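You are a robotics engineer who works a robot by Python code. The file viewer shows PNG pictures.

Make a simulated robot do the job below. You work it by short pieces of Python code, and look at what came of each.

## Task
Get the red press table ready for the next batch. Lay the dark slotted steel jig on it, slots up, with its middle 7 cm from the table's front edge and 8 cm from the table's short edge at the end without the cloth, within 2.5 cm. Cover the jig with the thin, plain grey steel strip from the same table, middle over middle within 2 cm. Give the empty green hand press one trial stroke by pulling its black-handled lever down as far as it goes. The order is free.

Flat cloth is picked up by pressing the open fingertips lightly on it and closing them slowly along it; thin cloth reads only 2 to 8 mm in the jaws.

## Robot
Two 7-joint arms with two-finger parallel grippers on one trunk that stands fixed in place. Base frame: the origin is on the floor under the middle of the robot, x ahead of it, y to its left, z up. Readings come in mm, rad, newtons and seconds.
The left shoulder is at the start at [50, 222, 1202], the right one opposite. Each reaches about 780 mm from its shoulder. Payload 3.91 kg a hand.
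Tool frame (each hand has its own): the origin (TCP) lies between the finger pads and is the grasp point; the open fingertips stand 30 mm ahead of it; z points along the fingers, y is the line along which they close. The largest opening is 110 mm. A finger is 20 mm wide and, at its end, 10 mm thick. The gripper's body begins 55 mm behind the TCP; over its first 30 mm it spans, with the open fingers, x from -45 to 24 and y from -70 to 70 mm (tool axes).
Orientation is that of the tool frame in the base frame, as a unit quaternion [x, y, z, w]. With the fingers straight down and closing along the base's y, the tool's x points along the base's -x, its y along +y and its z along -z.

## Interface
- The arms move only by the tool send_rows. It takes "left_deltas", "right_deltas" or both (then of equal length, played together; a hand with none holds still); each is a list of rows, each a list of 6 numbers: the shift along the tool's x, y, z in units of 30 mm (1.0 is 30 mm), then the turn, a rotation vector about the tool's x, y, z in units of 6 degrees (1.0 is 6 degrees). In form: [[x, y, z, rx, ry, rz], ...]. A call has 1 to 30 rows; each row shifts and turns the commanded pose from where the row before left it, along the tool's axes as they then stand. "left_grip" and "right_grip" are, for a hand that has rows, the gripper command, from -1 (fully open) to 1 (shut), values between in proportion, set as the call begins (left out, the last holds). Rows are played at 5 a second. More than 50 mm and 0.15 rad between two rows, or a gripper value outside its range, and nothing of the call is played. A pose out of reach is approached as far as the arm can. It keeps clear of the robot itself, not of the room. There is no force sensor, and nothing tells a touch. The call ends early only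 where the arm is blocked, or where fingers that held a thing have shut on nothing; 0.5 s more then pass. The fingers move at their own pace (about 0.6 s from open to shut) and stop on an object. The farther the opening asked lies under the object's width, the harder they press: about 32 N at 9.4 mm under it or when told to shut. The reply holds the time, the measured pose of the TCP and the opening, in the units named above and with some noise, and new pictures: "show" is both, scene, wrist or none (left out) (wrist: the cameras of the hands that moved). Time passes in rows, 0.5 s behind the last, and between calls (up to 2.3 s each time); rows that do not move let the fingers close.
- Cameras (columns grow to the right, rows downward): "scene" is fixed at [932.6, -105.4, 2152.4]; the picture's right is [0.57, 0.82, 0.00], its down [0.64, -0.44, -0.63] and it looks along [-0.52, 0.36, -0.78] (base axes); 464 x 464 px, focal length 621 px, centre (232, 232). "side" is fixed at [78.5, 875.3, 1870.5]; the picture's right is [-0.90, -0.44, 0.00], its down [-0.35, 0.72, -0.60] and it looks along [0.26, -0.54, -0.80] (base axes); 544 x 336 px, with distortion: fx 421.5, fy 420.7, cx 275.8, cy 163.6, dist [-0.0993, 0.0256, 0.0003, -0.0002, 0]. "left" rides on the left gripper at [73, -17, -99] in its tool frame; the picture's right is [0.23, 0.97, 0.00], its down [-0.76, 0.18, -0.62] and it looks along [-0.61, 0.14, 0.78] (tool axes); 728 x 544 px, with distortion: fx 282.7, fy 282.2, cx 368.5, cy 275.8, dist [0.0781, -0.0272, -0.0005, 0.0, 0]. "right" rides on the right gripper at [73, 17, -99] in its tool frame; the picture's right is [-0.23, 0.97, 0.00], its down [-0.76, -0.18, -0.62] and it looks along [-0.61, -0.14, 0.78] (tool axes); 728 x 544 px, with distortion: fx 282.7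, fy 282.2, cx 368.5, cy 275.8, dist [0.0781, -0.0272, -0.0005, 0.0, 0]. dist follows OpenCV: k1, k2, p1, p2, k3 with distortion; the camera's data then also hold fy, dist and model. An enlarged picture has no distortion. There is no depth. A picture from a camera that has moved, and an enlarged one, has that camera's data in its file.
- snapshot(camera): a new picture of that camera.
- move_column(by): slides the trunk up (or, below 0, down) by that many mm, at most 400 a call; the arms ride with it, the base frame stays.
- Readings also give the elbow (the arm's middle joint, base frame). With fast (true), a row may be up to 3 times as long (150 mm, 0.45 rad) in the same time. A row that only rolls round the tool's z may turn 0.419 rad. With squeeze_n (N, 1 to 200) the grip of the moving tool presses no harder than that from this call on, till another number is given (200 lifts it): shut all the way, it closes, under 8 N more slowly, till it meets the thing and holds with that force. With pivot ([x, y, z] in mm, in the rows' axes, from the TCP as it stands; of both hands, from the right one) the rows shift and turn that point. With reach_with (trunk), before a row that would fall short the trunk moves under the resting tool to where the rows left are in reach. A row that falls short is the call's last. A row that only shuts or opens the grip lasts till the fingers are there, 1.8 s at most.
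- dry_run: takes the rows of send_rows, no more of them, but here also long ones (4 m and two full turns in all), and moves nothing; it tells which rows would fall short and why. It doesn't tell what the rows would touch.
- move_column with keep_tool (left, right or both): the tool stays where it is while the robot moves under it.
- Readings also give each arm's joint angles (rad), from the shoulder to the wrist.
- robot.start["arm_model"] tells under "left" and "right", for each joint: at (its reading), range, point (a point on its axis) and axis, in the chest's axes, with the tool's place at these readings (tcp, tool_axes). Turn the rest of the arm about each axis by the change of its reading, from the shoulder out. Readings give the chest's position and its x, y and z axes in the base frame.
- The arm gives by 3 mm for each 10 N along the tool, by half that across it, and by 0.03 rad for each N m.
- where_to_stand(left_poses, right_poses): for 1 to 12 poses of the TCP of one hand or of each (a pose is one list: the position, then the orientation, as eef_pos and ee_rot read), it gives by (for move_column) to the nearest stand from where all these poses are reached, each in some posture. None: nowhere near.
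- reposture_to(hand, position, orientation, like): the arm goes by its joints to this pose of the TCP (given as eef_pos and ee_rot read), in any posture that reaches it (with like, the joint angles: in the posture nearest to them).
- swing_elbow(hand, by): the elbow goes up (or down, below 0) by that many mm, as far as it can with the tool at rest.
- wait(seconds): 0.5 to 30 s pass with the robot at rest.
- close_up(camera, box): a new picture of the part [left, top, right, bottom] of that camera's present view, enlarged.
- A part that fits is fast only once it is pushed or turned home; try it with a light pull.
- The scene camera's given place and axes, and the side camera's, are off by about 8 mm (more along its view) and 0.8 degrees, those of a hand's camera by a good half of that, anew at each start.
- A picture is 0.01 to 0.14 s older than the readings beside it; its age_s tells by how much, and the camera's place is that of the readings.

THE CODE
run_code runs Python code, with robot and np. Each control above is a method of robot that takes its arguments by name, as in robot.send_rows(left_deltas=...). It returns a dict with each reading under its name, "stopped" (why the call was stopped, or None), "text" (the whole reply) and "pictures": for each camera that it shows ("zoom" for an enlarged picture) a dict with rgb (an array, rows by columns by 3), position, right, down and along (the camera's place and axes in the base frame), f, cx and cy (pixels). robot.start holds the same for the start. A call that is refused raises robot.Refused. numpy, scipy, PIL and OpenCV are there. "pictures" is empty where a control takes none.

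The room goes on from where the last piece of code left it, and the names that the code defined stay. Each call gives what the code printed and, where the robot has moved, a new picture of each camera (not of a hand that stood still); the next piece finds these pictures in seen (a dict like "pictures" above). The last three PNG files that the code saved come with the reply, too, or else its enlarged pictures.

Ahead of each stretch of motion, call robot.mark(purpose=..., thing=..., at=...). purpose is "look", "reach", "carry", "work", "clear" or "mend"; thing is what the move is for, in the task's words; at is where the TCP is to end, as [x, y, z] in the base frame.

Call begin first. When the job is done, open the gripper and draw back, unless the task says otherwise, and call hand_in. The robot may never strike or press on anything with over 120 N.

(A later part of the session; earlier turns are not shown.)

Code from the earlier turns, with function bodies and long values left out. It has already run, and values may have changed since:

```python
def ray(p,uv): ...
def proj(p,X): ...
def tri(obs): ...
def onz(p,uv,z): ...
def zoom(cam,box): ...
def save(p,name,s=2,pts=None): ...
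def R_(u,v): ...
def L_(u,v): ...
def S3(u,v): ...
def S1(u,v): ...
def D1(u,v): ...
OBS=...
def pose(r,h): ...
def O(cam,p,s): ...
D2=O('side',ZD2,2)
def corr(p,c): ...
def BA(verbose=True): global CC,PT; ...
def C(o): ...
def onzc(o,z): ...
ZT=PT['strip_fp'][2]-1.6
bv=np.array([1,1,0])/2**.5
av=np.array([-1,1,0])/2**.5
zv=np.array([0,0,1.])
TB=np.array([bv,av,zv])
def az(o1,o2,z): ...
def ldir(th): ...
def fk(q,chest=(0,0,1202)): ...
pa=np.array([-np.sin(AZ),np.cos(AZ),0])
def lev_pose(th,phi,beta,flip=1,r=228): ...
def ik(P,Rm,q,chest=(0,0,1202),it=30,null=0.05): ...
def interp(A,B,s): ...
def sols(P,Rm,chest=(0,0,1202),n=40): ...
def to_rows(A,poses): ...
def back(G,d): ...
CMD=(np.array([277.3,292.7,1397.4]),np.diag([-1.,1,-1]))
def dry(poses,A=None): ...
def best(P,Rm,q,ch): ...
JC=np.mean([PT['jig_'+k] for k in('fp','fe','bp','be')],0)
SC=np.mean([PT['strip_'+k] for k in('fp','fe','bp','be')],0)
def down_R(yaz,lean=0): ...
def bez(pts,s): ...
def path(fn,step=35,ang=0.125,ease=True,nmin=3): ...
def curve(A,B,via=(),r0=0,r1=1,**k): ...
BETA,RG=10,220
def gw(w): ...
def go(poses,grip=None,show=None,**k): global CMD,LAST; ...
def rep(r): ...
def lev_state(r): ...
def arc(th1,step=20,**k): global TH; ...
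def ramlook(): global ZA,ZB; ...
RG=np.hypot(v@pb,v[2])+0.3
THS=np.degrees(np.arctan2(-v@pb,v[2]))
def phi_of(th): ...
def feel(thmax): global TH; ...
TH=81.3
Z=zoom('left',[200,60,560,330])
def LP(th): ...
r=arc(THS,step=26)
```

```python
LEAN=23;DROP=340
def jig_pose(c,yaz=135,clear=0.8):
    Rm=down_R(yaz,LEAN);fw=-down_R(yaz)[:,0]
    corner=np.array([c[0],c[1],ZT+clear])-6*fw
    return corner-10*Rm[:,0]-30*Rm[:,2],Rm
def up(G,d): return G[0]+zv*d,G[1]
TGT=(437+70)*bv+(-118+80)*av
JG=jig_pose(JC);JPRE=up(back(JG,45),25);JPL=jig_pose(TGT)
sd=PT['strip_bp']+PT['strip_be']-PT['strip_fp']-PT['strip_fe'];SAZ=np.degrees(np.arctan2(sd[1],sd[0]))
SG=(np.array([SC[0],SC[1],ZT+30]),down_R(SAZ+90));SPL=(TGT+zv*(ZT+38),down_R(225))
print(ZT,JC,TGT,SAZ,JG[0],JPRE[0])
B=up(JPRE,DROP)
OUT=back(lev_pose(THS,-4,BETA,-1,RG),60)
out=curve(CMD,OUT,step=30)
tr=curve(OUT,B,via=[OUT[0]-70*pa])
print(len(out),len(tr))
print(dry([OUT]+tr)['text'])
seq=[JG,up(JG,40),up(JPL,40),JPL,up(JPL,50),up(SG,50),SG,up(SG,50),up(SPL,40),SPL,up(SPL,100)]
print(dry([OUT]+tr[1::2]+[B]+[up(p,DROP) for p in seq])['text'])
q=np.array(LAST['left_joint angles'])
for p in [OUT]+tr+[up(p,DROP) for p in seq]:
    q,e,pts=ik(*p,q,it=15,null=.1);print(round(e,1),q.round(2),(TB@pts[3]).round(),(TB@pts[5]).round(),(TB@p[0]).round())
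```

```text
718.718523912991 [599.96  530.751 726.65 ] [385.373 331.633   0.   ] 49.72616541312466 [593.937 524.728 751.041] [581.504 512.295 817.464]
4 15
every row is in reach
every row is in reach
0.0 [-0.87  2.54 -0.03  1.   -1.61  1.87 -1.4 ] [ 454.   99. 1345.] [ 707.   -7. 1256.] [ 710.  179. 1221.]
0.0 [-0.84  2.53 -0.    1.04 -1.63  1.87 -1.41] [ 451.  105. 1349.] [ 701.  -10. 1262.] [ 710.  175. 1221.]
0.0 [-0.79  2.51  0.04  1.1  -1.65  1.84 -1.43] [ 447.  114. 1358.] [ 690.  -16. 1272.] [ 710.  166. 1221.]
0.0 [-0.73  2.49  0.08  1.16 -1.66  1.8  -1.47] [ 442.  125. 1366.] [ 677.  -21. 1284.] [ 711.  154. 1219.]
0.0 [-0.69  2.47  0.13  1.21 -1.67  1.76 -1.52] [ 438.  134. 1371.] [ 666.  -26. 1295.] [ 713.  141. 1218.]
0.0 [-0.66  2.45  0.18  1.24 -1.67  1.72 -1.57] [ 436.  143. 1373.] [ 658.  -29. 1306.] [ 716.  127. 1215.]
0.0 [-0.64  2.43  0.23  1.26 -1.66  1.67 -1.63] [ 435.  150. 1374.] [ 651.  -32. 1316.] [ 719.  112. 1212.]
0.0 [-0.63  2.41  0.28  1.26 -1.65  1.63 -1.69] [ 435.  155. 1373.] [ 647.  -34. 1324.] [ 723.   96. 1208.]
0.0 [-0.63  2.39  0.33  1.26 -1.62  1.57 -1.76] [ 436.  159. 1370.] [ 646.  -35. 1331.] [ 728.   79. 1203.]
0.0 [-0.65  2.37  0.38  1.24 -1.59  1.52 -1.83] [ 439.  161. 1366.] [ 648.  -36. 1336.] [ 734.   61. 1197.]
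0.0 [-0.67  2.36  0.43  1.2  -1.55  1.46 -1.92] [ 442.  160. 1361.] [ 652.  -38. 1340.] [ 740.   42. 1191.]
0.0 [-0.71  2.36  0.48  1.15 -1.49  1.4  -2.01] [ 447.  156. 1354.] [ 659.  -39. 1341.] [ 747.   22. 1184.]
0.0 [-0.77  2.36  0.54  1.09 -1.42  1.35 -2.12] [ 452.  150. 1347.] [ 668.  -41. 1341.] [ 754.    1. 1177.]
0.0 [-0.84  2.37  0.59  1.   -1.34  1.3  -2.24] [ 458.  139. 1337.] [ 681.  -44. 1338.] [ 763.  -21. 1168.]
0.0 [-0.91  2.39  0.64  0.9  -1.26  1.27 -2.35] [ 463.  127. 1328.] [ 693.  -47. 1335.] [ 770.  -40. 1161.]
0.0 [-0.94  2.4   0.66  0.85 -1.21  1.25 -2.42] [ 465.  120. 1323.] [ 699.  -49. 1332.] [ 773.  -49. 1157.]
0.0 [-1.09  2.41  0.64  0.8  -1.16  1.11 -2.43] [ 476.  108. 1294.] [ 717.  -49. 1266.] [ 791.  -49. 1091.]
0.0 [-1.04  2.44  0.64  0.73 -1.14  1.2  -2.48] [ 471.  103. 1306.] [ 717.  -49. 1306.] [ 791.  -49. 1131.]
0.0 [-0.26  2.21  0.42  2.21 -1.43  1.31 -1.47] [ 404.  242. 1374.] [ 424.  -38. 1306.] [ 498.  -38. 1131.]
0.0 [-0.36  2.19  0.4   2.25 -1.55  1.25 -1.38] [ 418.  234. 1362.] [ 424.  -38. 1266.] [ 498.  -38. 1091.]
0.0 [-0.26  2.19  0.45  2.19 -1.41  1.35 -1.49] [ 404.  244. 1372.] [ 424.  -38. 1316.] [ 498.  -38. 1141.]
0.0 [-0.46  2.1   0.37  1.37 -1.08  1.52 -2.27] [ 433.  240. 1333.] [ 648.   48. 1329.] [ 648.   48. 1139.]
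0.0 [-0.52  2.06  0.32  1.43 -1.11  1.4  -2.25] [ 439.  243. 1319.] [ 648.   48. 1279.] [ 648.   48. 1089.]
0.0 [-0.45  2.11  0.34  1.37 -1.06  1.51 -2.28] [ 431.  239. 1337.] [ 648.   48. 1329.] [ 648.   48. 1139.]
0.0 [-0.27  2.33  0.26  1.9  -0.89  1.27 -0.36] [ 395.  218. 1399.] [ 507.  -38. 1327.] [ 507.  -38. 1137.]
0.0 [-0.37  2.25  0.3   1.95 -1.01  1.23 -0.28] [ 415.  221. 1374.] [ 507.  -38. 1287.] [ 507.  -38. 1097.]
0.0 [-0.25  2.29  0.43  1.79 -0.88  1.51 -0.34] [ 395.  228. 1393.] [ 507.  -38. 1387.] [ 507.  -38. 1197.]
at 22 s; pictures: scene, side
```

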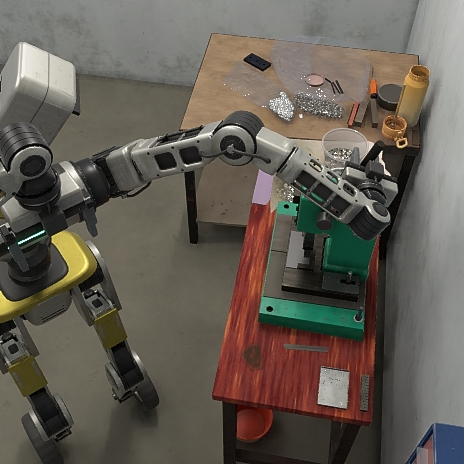

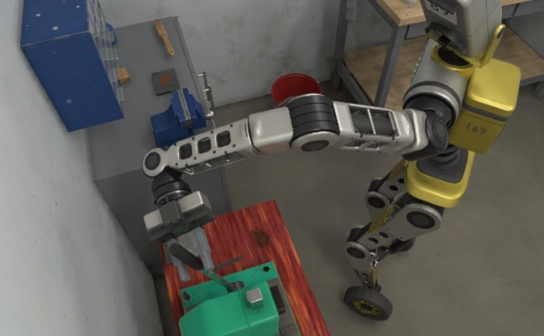

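```python
robot.mark(purpose='clear',thing='black-handled lever of the green hand press',at=OUT[0].tolist())
r=go(out,grip=-1)
robot.mark(purpose='reach',thing='dark slotted steel jig',at=JG[0].tolist())
if not r['stopped']:
    r=go(tr)
if not r['stopped']:
    r=robot.move_column(by=-DROP);CMD=JPRE;LAST=r;rep(r);print(r['text'])
```

```text
t 23.2 pos [ 375.   628.1 1222.5] err [-0.  -0.6  1.4] rot err [-0.31 -0.09 -0.16] w 109.7 q [-0.88  2.53 -0.01  0.99 -1.62  1.88 -1.4 ] chest 1202.0 stopped None
t 26.8 pos [ 580.9  515.1 1157.7] err [-0.6  2.8  0.2] rot err [-0.    0.03 -0.12] w 109.7 q [-0.96  2.4   0.7   0.84 -1.24  1.26 -2.41] chest 1202.1 stopped None
t 31.4 pos [581.8 512.9 818.1] err [0.3 0.6 0.6] rot err [-0.    0.03 -0.12] w 109.7 q [-0.96  2.4   0.7   0.84 -1.24  1.27 -2.41] chest 861.3 stopped None
t: 31.4
left_eef_pos: [581.8, 512.9, 818.1]
left_ee_rot: [-0.376, 0.905, 0.076, 0.184]
left_width: 109.7
left_joint angles: [-0.956, 2.395, 0.702, 0.841, -1.237, 1.267, -2.412]
left_elbow: [245.2, 418.6, 980.7]
right_eef_pos: [277.9, 22.6, 1025.8]
right_ee_rot: [0.001, 1.0, 0.003, -0.001]
right_width: 110.0
right_joint angles: [2.368, 0.096, -1.285, 1.321, -0.803, 2.014, -1.609]
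right_elbow: [254.3, -233.1, 1076.4]
trunk travel left (down, up): [-104.0, 378.0]
chest position: [-0.3, -0.5, 861.3]
chest axes: [[1.0, 0.0, 0.0], [0.0, 1.0, 0.0], [0.0, 0.0, 1.0]]
at 31 s; pictures: scene, right, left, side
```

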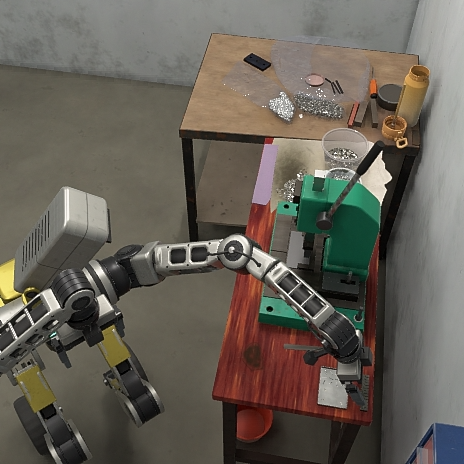

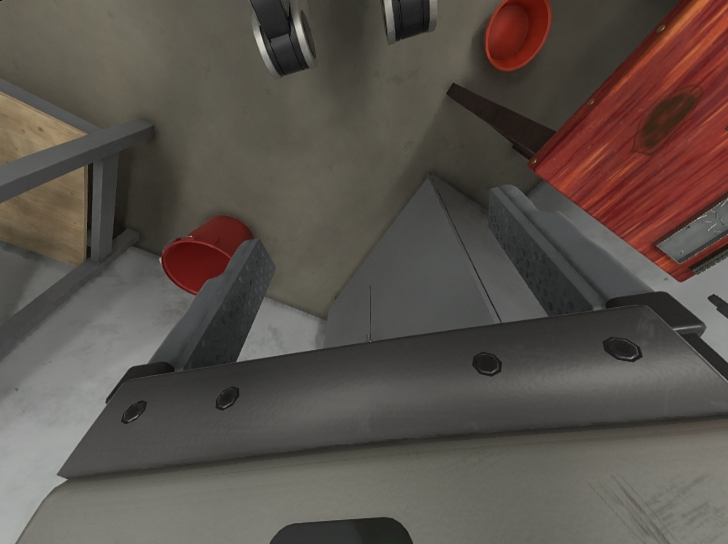

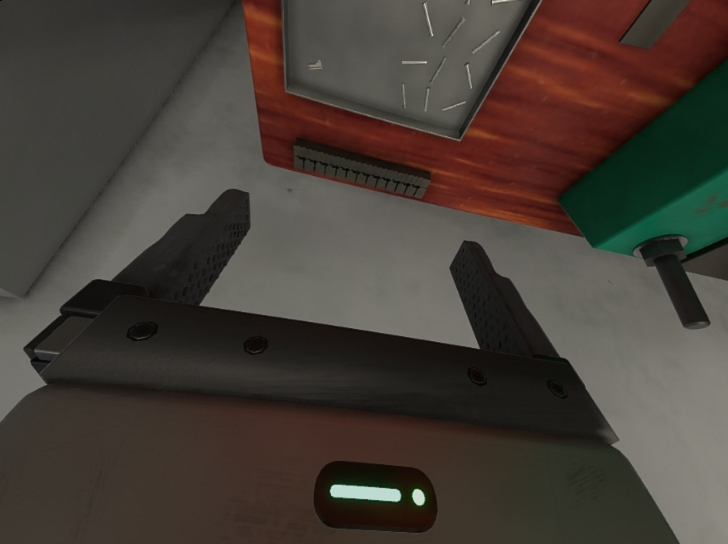

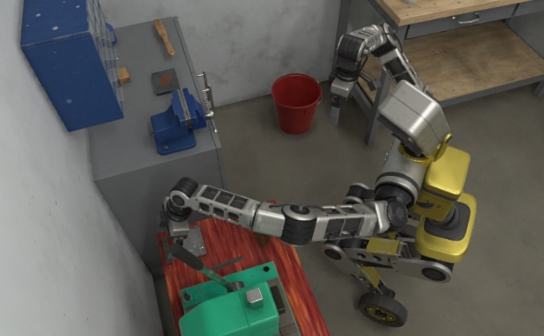

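```python
SJ=dict(seen)
ZL6=zoom('left',[235,50,495,245]);ZL7=zoom('left',[500,0,728,170]);ZR6=zoom('right',[500,120,728,290])
save(ZL6,'a.png',1.5,[proj(corr(ZL6,CC['left']),X) for X in PT.values()])
save(ZL7,'b.png',1.5,[proj(corr(ZL7,CC['left']),X) for X in PT.values()])
save(ZR6,'c.png',1.5,[proj(corr(ZR6,CC['right']),X) for X in PT.values()])
```

```text
at 31 s; pictures: a.png, b.png, c.png
```

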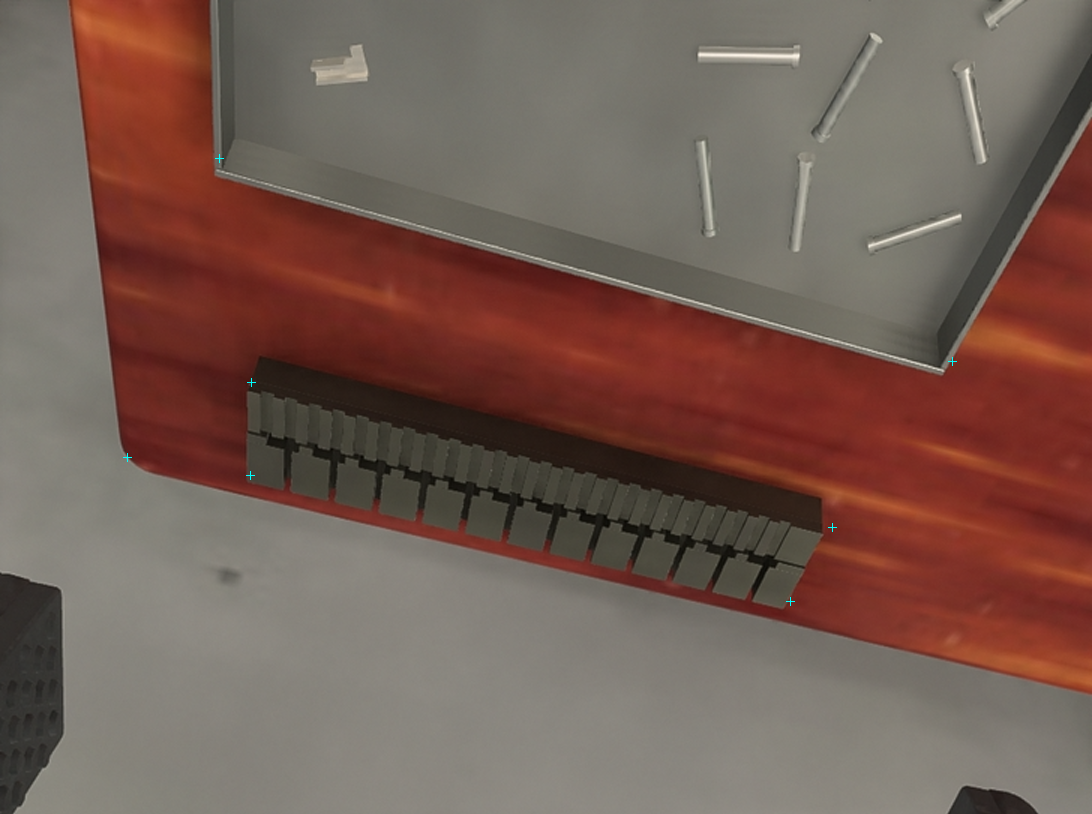

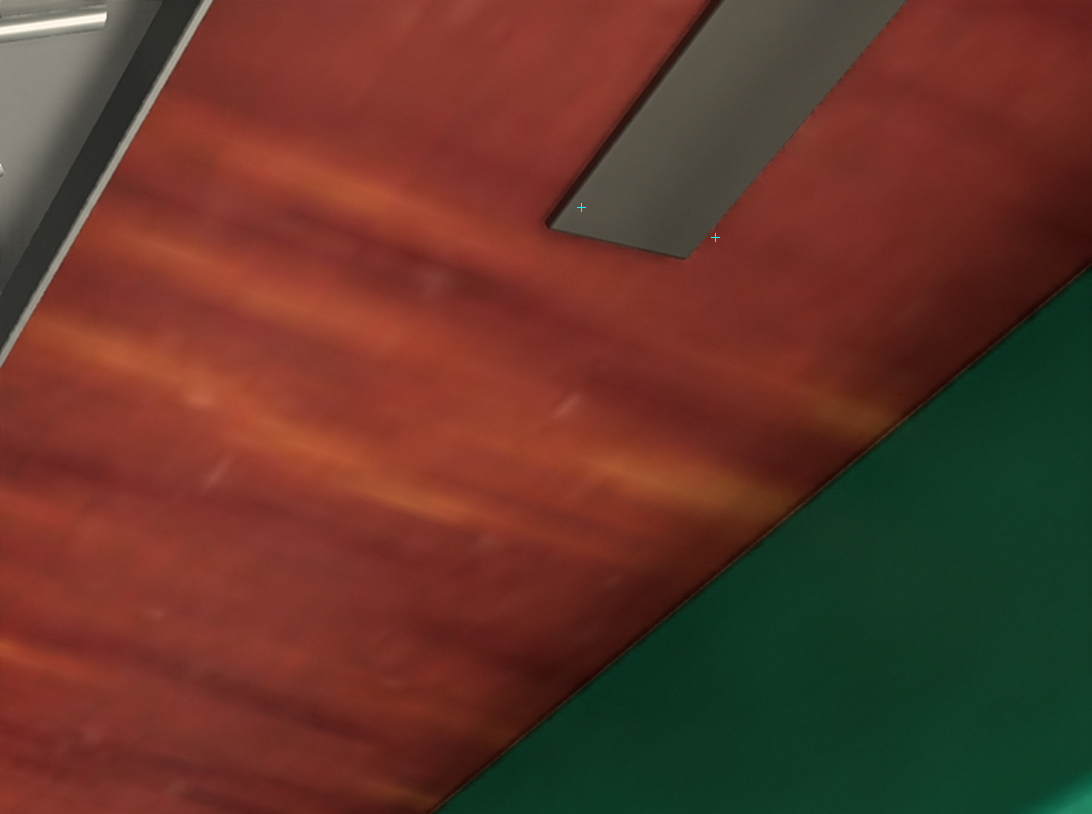

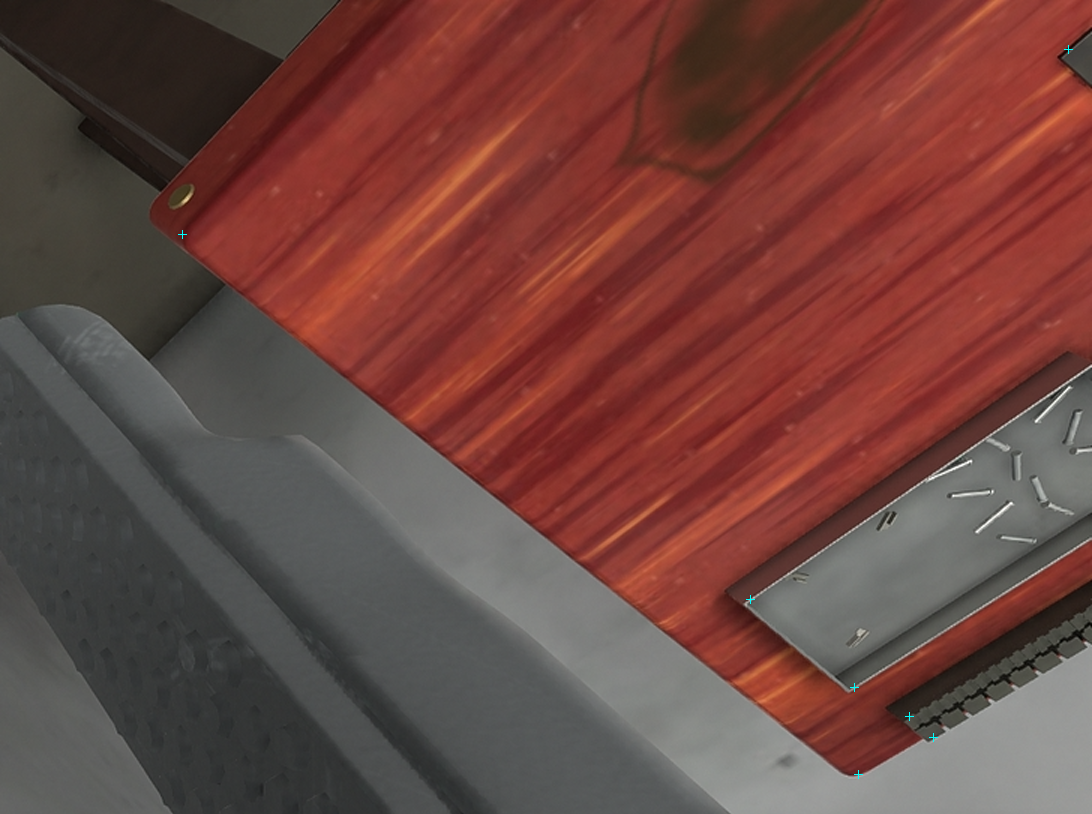

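```python
L6=O('left',ZL6,1.5);L7=O('left',ZL7,1.5);R6=O('right',ZR6,1.5);LJ=O('left',SJ['left'],1)
for n,oo in {'tray_be':[L6(215,175),R6(849,692)],'tray_bp':[L6(943,375),D2(311,234)],'tray_fe':[R6(745,604)],'jig_fe':[L6(247,391),R6(904,722)],'jig_be':[L6(246,482),R6(928,742)],'jig_fp':[L6(823,534)],'jig_bp':[L6(783,608)],
 'strip_be':[L7(551,228),D2(458,292)],'strip_bp':[L7(687,258),D2(467,318)],'strip_fe':[R6(1061,57)],'bolt':[LJ(696.5,324.5)]}.items(): OBS[n]+=oo
OBS['jig_fe0']=[L6(260,356),R6(887,708),S3(716,726)]
BA()
JC=np.mean([PT['jig_'+k] for k in('fp','fe','bp','be')],0);SC=np.mean([PT['strip_'+k] for k in('fp','fe','bp','be')],0)
print(TB@JC,TB@SC)
for n in PT:
    if n[:3] in('jig','str','tab'):print(n,TB@PT[n])
```

```text
scene [ 5.974  0.074 14.862] [-0.755  0.454  0.089]
side [ 3.731 -0.875 -2.944] [-0.18   0.012 -0.049]
left [ 4.19  -1.304 -2.717] [-0.12   0.671 -0.343]
right [-2.59  -1.534  8.068] [-0.453  0.056 -0.139]
strip_fp [385.119 454.185 719.391] [0.3, 0.3, 0.0, 0.2]
strip_fe [395.23  445.059 719.343] [0.5, 0.2, 0.3, 0.4, 0.3]
strip_bp [456.803 539.592 719.56 ] [0.1, 0.2, 0.1, 0.2, 0.1]
strip_be [467.433 530.745 719.437] [0.2, 0.4, 0.1, 0.3, 0.5]
tray_fp [489.421 489.278 727.112] [0.3, 0.5, 0.5, 0.8]
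tray_bp [538.368 538.122 727.156] [0.3, 0.6, 0.3, 0.4, 0.2]
tray_be [608.603 467.948 727.416] [0.3, 0.7, 0.4, 0.9, 0.3, 0.3]
tray_fe [559.787 419.072 727.305] [0.4, 0.4, 0.4, 0.5, 0.3]
jig_fp [563.411 558.258 726.369] [0.4, 0.8, 0.6, 0.4, 0.3]
jig_bp [575.346 570.01  726.816] [0.4, 0.2, 0.2, 0.1, 0.1]
jig_be [640.782 505.394 726.947] [0.3, 0.6, 0.1, 0.1, 0.3, 0.4]
jig_fe [628.49  493.208 726.688] [0.4, 0.8, 0.4, 0.3, 0.1, 0.7]
tab_fe [394.745 225.954 716.008] [0.7, 0.2, 1.3, 0.5]
tab_be [665.242 498.022 716.696] [1.4, 0.6, 1.1, 0.9]
hole [302.182 467.372 764.001] [0.5, 0.4, 0.2, 0.4]
bolt [453.044 636.006 813.812] [0.9, 0.3, 0.3, 0.4, 0.7]
lev_end [ 346.158  684.858 1263.206] [0.3, 0.4, 0.3]
hub [297.365 616.324 999.018] [1.0, 1.0]
ram_fc [ 212.514  646.564 1096.435] [0.6, 0.2, 0.4]
ram_bc [ 228.805  662.03  1097.829] [0.5, 0.4, 0.3]
ram_be [ 245.306  645.742 1098.376] [1.0, 0.3, 1.1]
ram_fe [ 228.85   629.932 1097.397] [0.5, 0.4, 0.2]
vbolt [770.187 259.932 820.965] [1.1, 0.6, 0.7]
vknob [645.833 148.077 846.851] [0.4, 0.3, 0.3]
vknob2 [749.276  40.314 852.88 ] [0.2, 0.2]
cab [632.067 177.159 797.029] [1.1, 0.8, 0.4]
plate [884.211   1.53  808.09 ] [0.3, 0.3]
bolt2 [369.195 668.207 842.781] [1.0, 1.0]
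punch_t [240.755 615.092 855.331] [0.4, 0.4]
punch_b [240.639 616.465 840.615] [0.2, 0.2]
bar_t [255.585 608.409 839.527] [0.1, 0.1]
bar_b [255.675 608.678 827.65 ] [0.1, 0.1]
pl [238.155 567.818 797.456] [0.1, 0.1]
pl2 [151.009 654.395 797.623] [0.1, 0.1]
jig_fe0 [628.375 493.278 718.788] [0.6, 0.6, 0.4]
[0.6, 0.8, 1.5, 0.9, 0.7, 1.3, 0.8, 0.6, 0.7, 0.6, 0.5, 0.5, 1.1, 0.3, 0.1, 0.8]
[801.664 -49.702 726.705] [649.507  46.845 719.433]
strip_fp [593.478  48.837 719.391]
strip_fe [594.175  35.234 719.343]
strip_bp [704.558  58.54  719.56 ]
strip_be [705.818  44.769 719.437]
jig_fp [793.14   -3.644 726.369]
jig_bp [809.889  -3.773 726.816]
jig_be [810.468 -95.734 726.947]
jig_fe [793.16  -95.659 726.688]
tab_fe [ 438.9   -119.353  716.008]
tab_be [ 822.552 -118.242  716.696]
jig_fe0 [793.129 -95.528 718.788]
at 31 s; pictures: none, as the robot has not moved
```

```python
ZT=718.5
JG=jig_pose(JC)
robot.mark(purpose='reach',thing='dark slotted steel jig',at=JG[0].tolist())
r=go(curve(CMD,JG,via=[JG[0]+zv*30],step=18))
Z=zoom('left',[200,130,520,370]);save(Z,'a.png',1.5,[proj(corr(Z,CC['left']),X) for X in PT.values()])
```

```text
t 33.2 pos [596.  525.1 751.8] err [ 0.  -0.6  1. ] rot err [-0.06 -0.11 -0.11] w 109.7 q [-1.12  2.4   0.7   0.77 -1.2   1.13 -2.44] chest 861.3 stopped None
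at 33 s; pictures: scene, left, side, a.png
```

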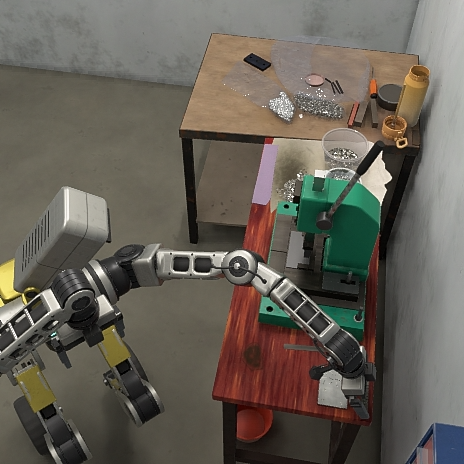

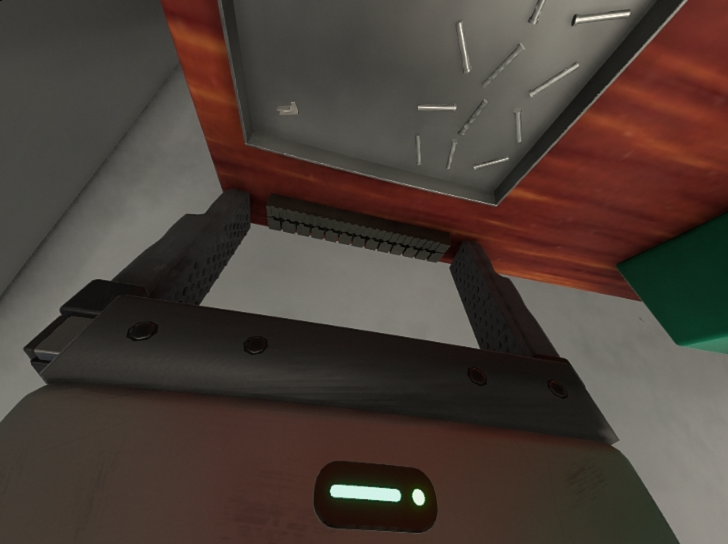

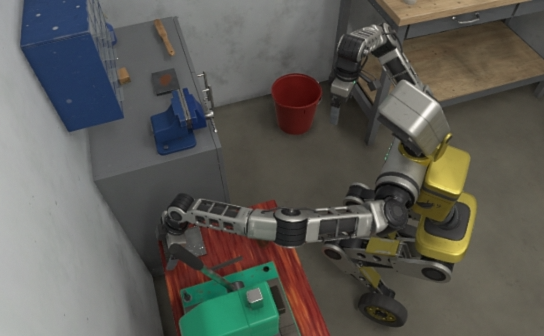

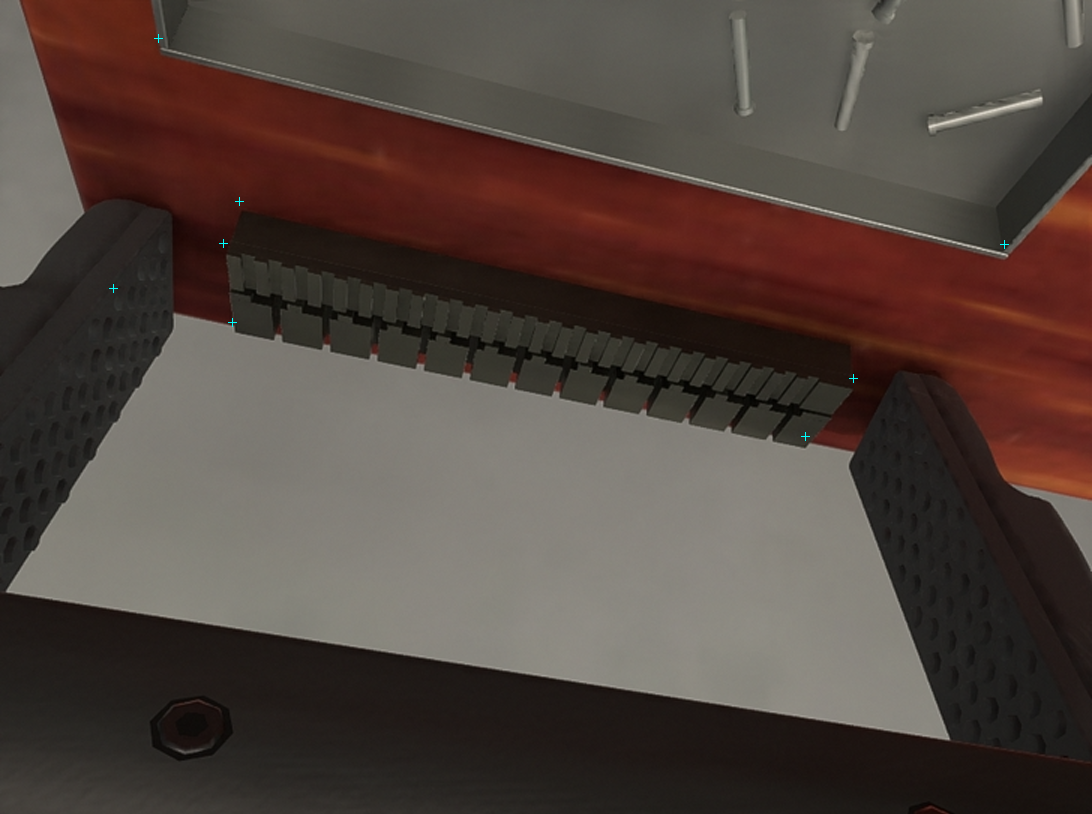

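```python
ZJ0=Z
r=go([CMD],grip=1,squeeze_n=18)
Z=zoom('left',[200,130,520,370]);save(Z,'a.png',1.5,[proj(corr(Z,CC['left']),X) for X in PT.values()])
for nm,oo in {'front':[L_(120,176),D1(349,48),D1(464,333),S1(29,295),S1(91,0)],'short':[L_(115,202),L_(484,781),R_(90,442),R_(490,761),D1(335,42),D1(108,109),L6(70,0),L6(118,420),R6(205,263),R6(835,766)]}.items():
    print(nm,[(TB@onzc(o,ZT-1.5))[:2].round(1) for o in oo])
```

```text
t 34.5 pos [595.9 524.7 751.8] err [-0.1 -1.   1. ] rot err [-0.    0.03 -0.12] w 92.3 q [-1.12  2.4   0.7   0.77 -1.2   1.13 -2.44] chest 861.3 stopped None
front [array([ 438.7, -111.3]), array([ 438.7, -104.1]), array([438.5, 339.4]), array([ 438.3, -108.8]), array([438.1, 275.9])]
short [array([ 446.4, -119.7]), array([ 815. , -119.9]), array([ 447.8, -120.4]), array([ 812.6, -119.4]), array([ 455.8, -121.5]), array([ 809.3, -120.5]), array([ 751.6, -118.6]), array([ 813.1, -118.6]), array([ 449.8, -120. ]), array([ 810.6, -119.4])]
at 35 s; pictures: scene, left, side, a.png
```

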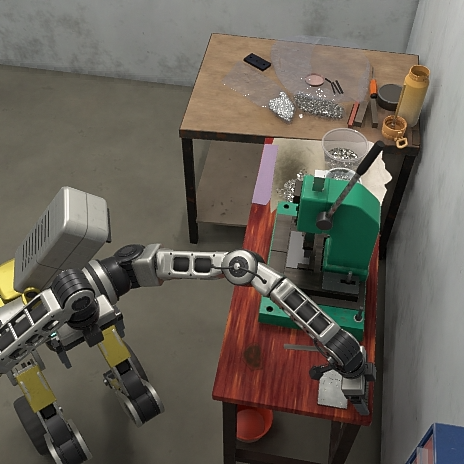

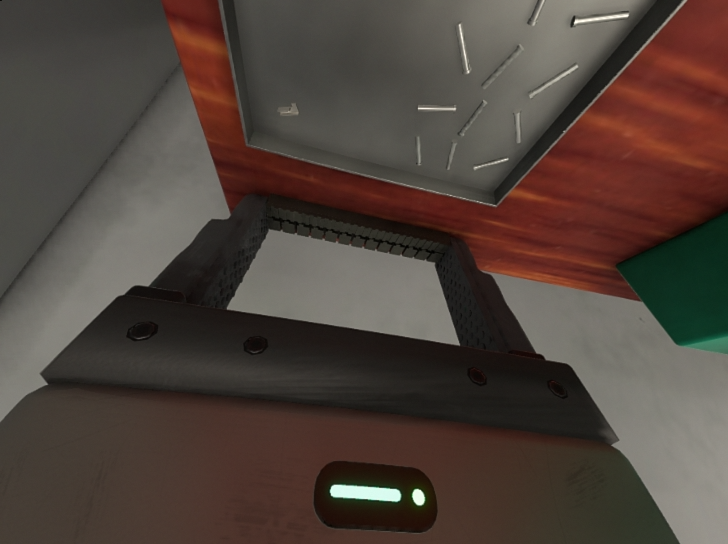

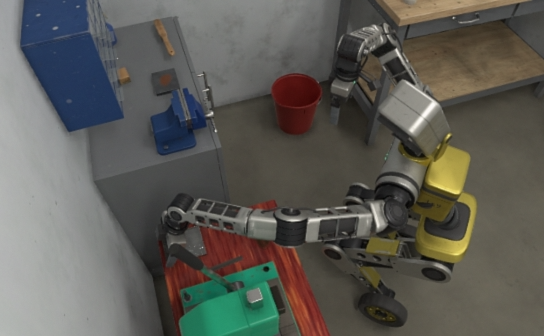

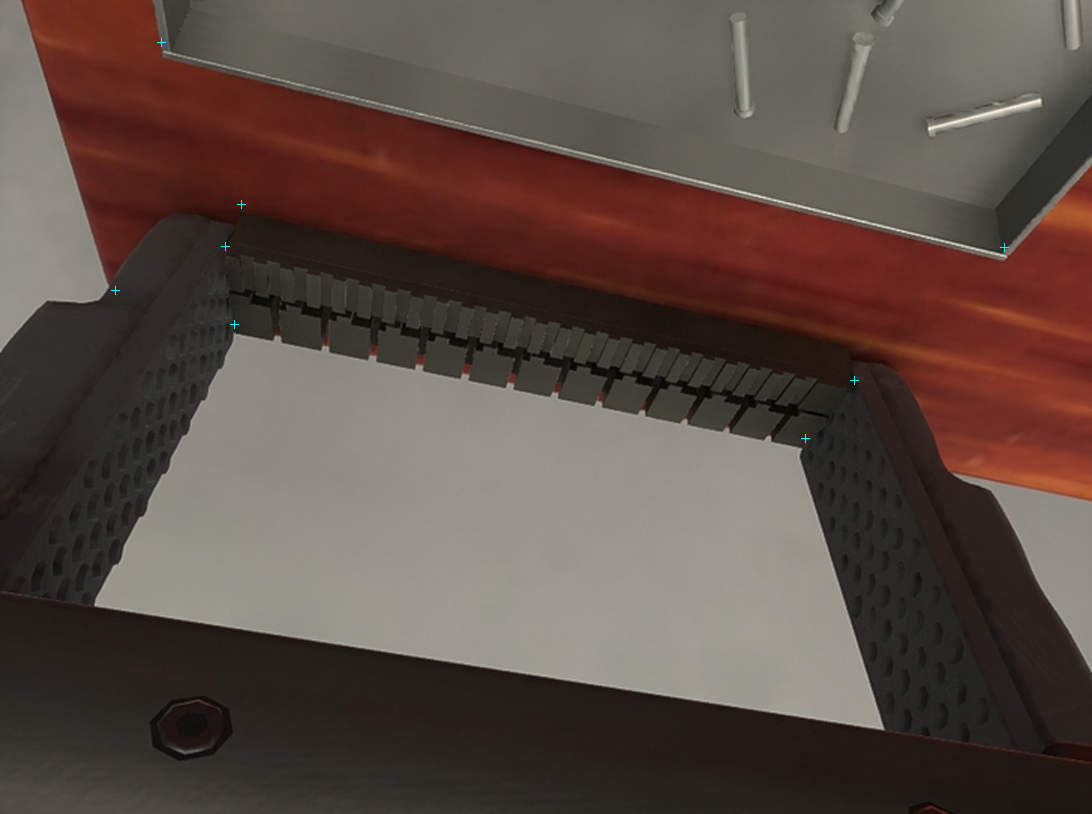

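```python
ZJ1=Z
EB,EA=438.5,-120.0
TGT=(EB+70)*bv+(EA+80)*av
JPL=jig_pose(TGT-0.5*bv)
robot.mark(purpose='carry',thing='dark slotted steel jig',at=JPL[0].tolist())
ps=curve(CMD,up(JPL,10),via=[CMD[0]+zv*60,JPL[0]+zv*60],step=24)
d=dry(ps);print(len(ps),d['text'])
if 'every' in d['text']:
    r=go(ps)
    Z=zoom('left',[200,130,520,370]);save(Z,'a.png',1.5)
```

```text
15 every row is in reach
t 38.0 pos [382.8 326.5 760.6] err [ 1.3  1.6 -0.2] rot err [-0.    0.03 -0.12] w 92.3 q [-0.4   2.13  0.49  2.23 -1.55  1.33 -1.4 ] chest 861.8 stopped None
at 38 s; pictures: scene, left, side, a.png
```

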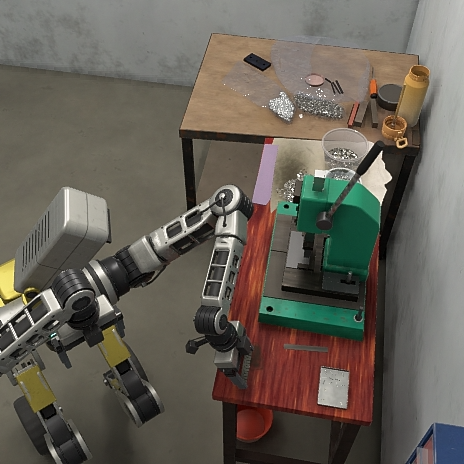

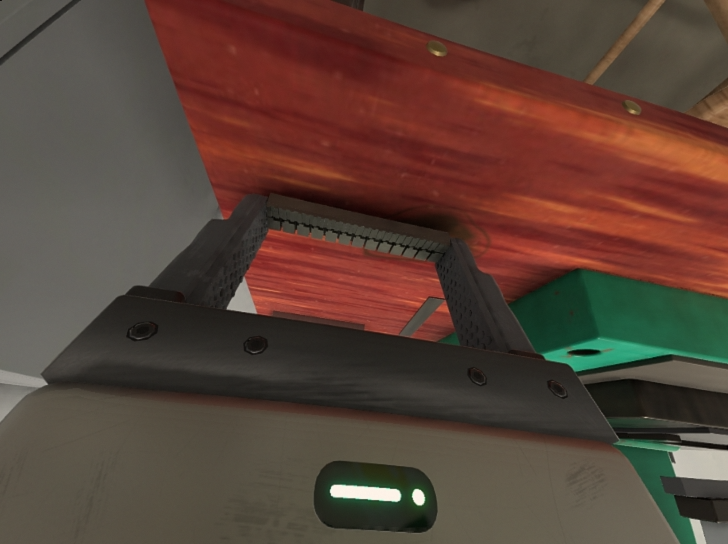

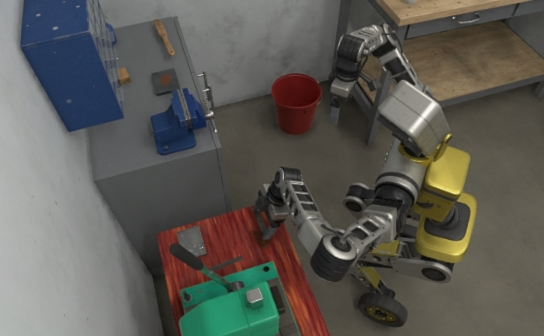

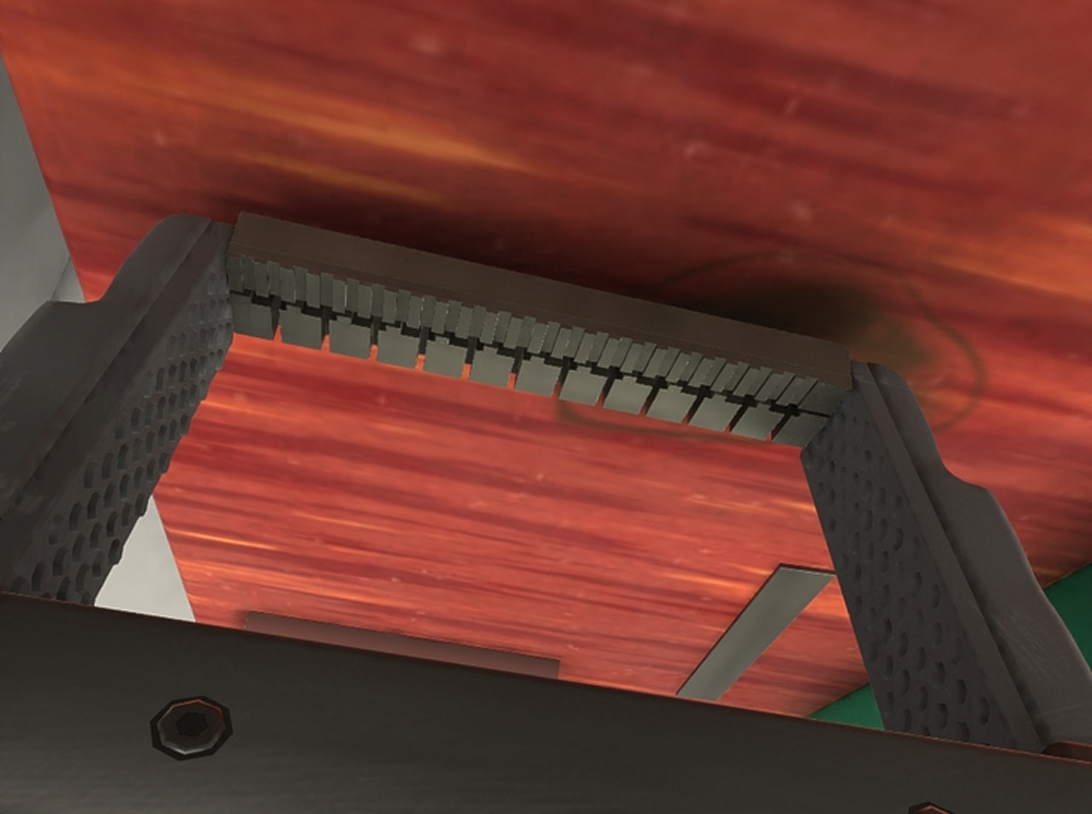

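```python
ZJ2=Z;SP=dict(seen)
r=go([up(JPL,5),up(JPL,2),up(JPL,0.5)])
robot.mark(purpose='clear',thing='dark slotted steel jig',at=up(JPL,28)[0].tolist())
r=go([CMD],grip=gw(108))
ZJ3=zoom('left',[200,130,520,370]);SP2=robot.snapshot(camera='left')['pictures']['left']
r=go(curve(CMD,(JPL[0]+28*zv+3*bv,JPL[1]),step=20))
sd=PT['strip_bp']+PT['strip_be']-PT['strip_fp']-PT['strip_fe'];SAZ=np.degrees(np.arctan2(sd[1],sd[0]))
SG=(np.array([SC[0],SC[1],ZT+30]),down_R(SAZ+90))
robot.mark(purpose='reach',thing='thin, plain grey steel strip',at=SG[0].tolist())
r=go(curve(CMD,up(SG,18),via=[CMD[0]+25*bv+12*zv,SG[0]+45*zv],step=28),grip=gw(32))
ZL8=zoom('left',[160,30,560,330]);save(ZL8,'a.png',1.5,[proj(corr(ZL8,CC['left']),X) for X in PT.values()])
ZS9=zoom('scene',[205,315,315,425]);save(ZS9,'b.png',2,[proj(corr(ZS9,CC['scene']),TGT+zv*(ZT+8))])
ZR7=zoom('right',[520,70,728,226]);save(ZR7,'c.png',1.5,[proj(corr(ZR7,CC['right']),TGT+zv*(ZT+8))])
```

```text
t 39.1 pos [381.7 324.4 752.1] err [ 0.2 -0.5  0.8] rot err [-0.06 -0.37 -0.  ] w 92.3 q [-0.42  2.13  0.48  2.24 -1.58  1.31 -1.38] chest 861.8 stopped None
t 39.6 pos [381.4 324.1 752.1] err [-0.1 -0.8  0.8] rot err [-0.06 -0.37 -0.  ] w 108.2 q [-0.42  2.14  0.48  2.24 -1.58  1.31 -1.38] chest 861.8 stopped None
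t 40.5 pos [384.1 327.2 778.8] err [ 0.5  0.2 -0. ] rot err [ 0.   -0.22 -0.02] w 107.9 q [-0.36  2.14  0.5   2.2  -1.51  1.36 -1.44] chest 861.8 stopped None
t 42.8 pos [426.7 493.6 766.1] err [ 0.6  1.2 -0.4] rot err [ 0.26 -0.01 -0.22] w 52.5 q [-0.57  2.01  0.48  1.4  -1.18  1.51 -2.22] chest 861.8 stopped None
at 43 s; pictures: scene, left, side, a.png, b.png, c.png
```

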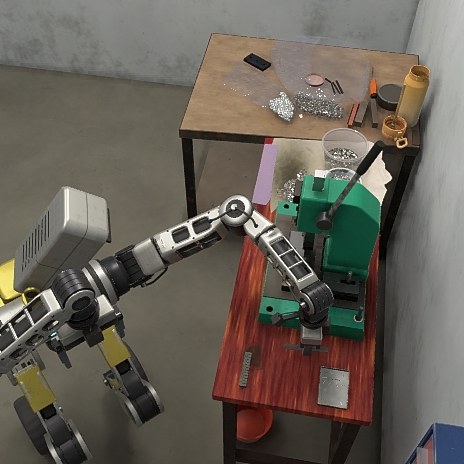

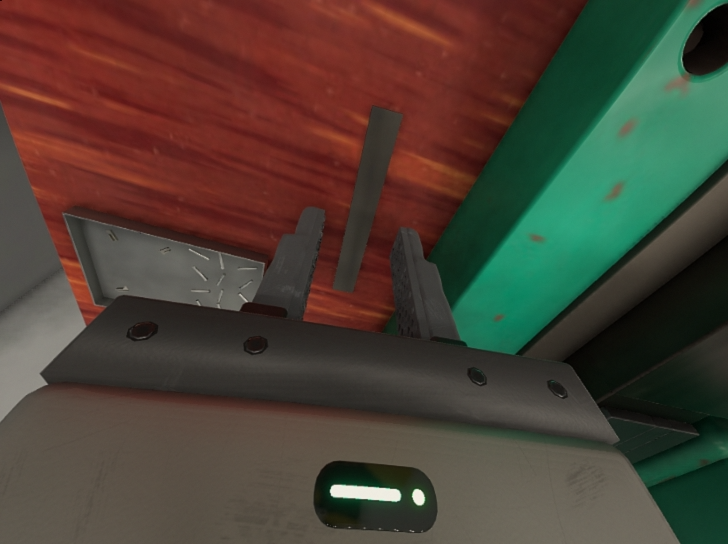

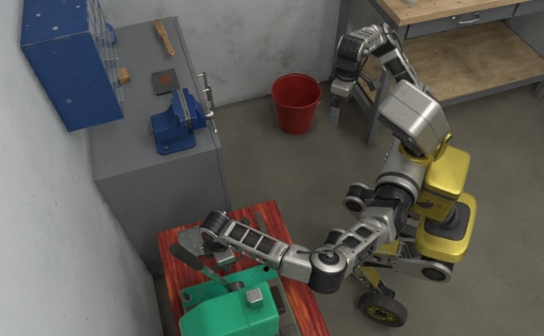

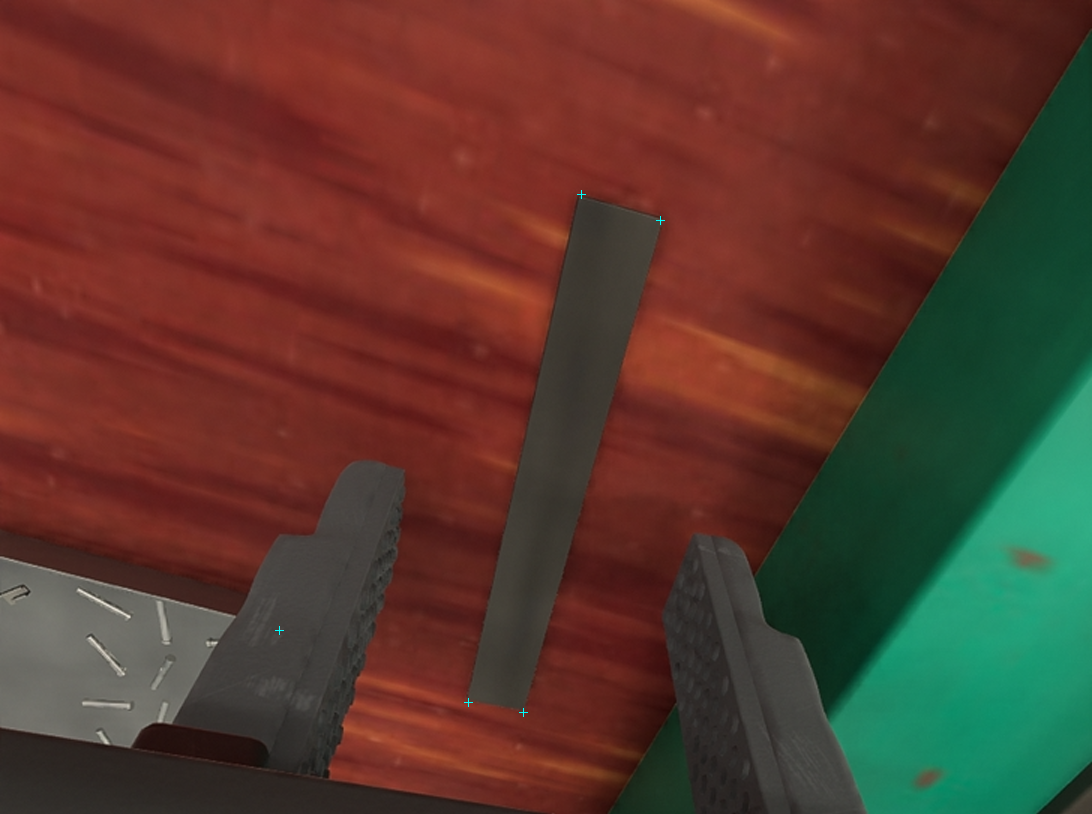

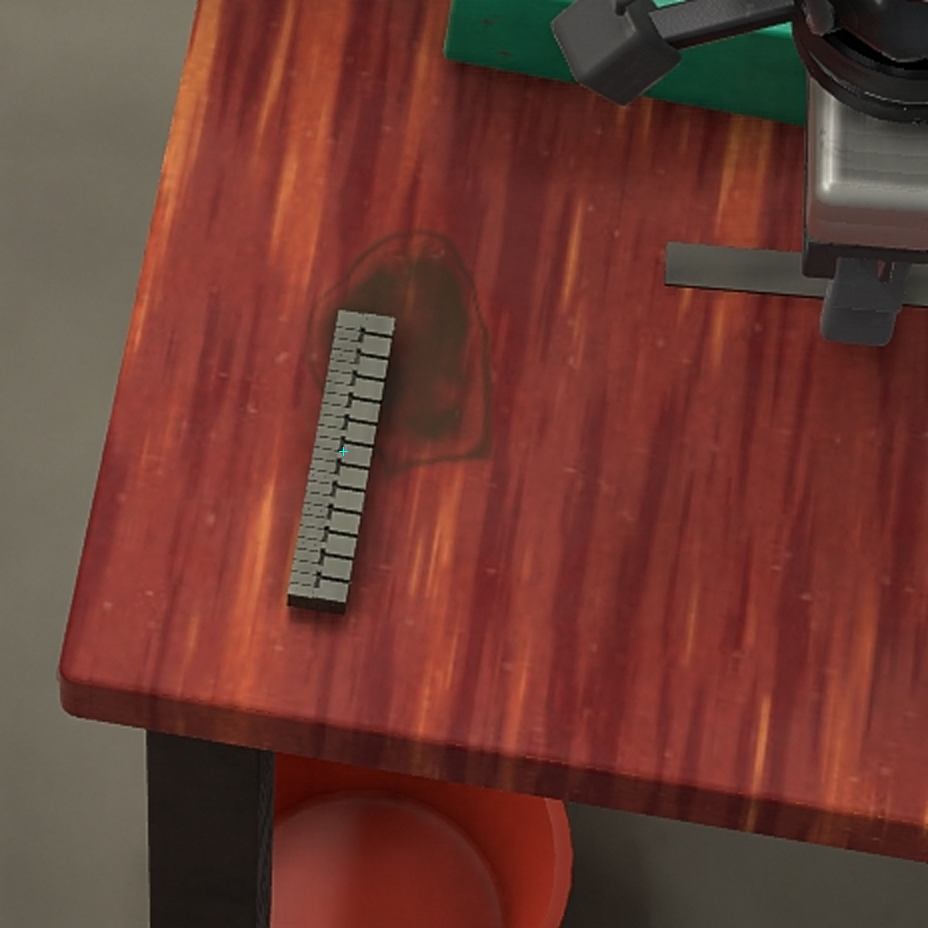

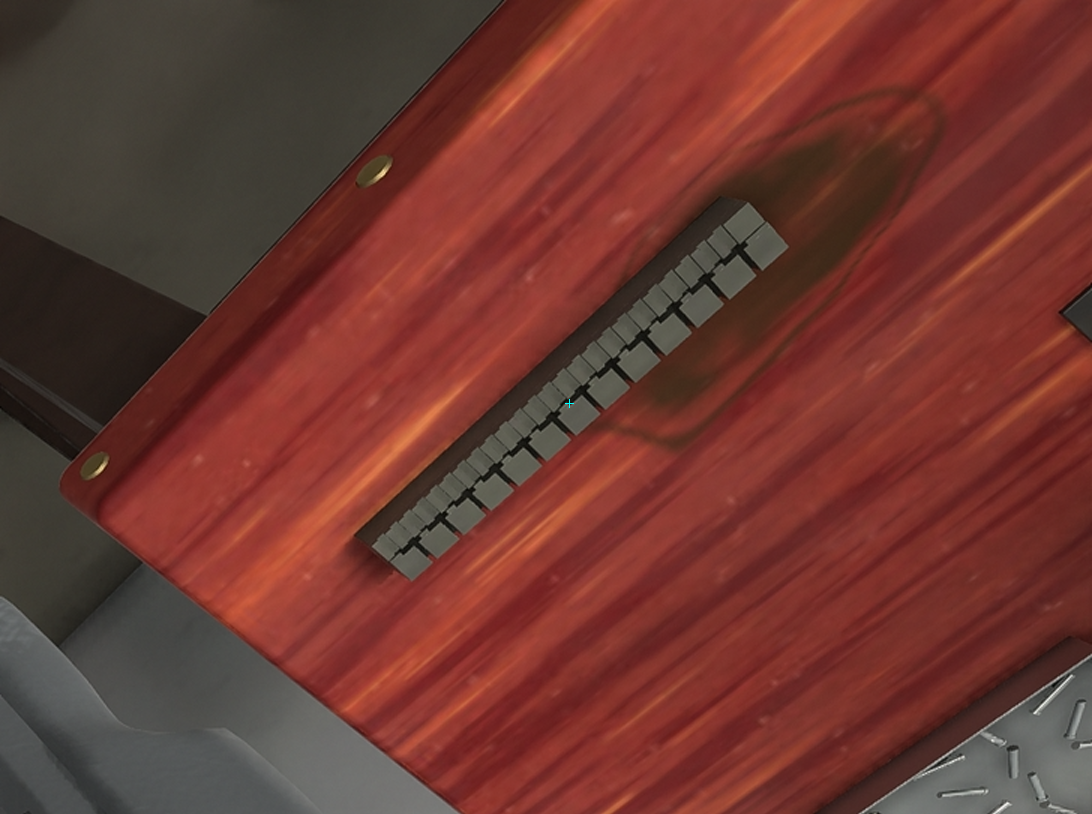

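```python
S9=O('scene',ZS9,2);R7=O('right',ZR7,1.5)
JN=[tri([C(a),C(b)]) for a,b in((S9(338,310),R7(748,202)),(S9(396,317),R7(788,247)),(S9(346,603),R7(412,581)),(S9(288,594),R7(371,546)))]
for X,e in JN: print(TB@X,e)
JC2=np.mean([X for X,e in JN],0);print('jig from edges',JC2@bv-EB,JC2@av-EA)
r=go([up(SG,d) for d in(12,6,2,0.3,-0.5)])
Z=zoom('left',[240,100,480,280]);save(Z,'a.png',1.5,[proj(corr(Z,CC['left']),X) for X in PT.values()])
```

```text
[499.438   4.997 726.913] [0.2, 0.2]
[516.81    5.345 727.193] [0.1, 0.1]
[517.007 -86.739 727.33 ] [0.2, 0.2]
[500.059 -86.729 726.544] [0.2, 0.2]
jig from edges 69.82842228362739 79.21830420608939
t 44.6 pos [427.4 493.1 750.8] err [1.3 0.7 2.8] rot err [ 0.1   0.05 -0.12] w 31.9 q [-0.6   2.    0.47  1.42 -1.19  1.46 -2.22] chest 862.0 stopped None
at 45 s; pictures: scene, left, side, a.png
```

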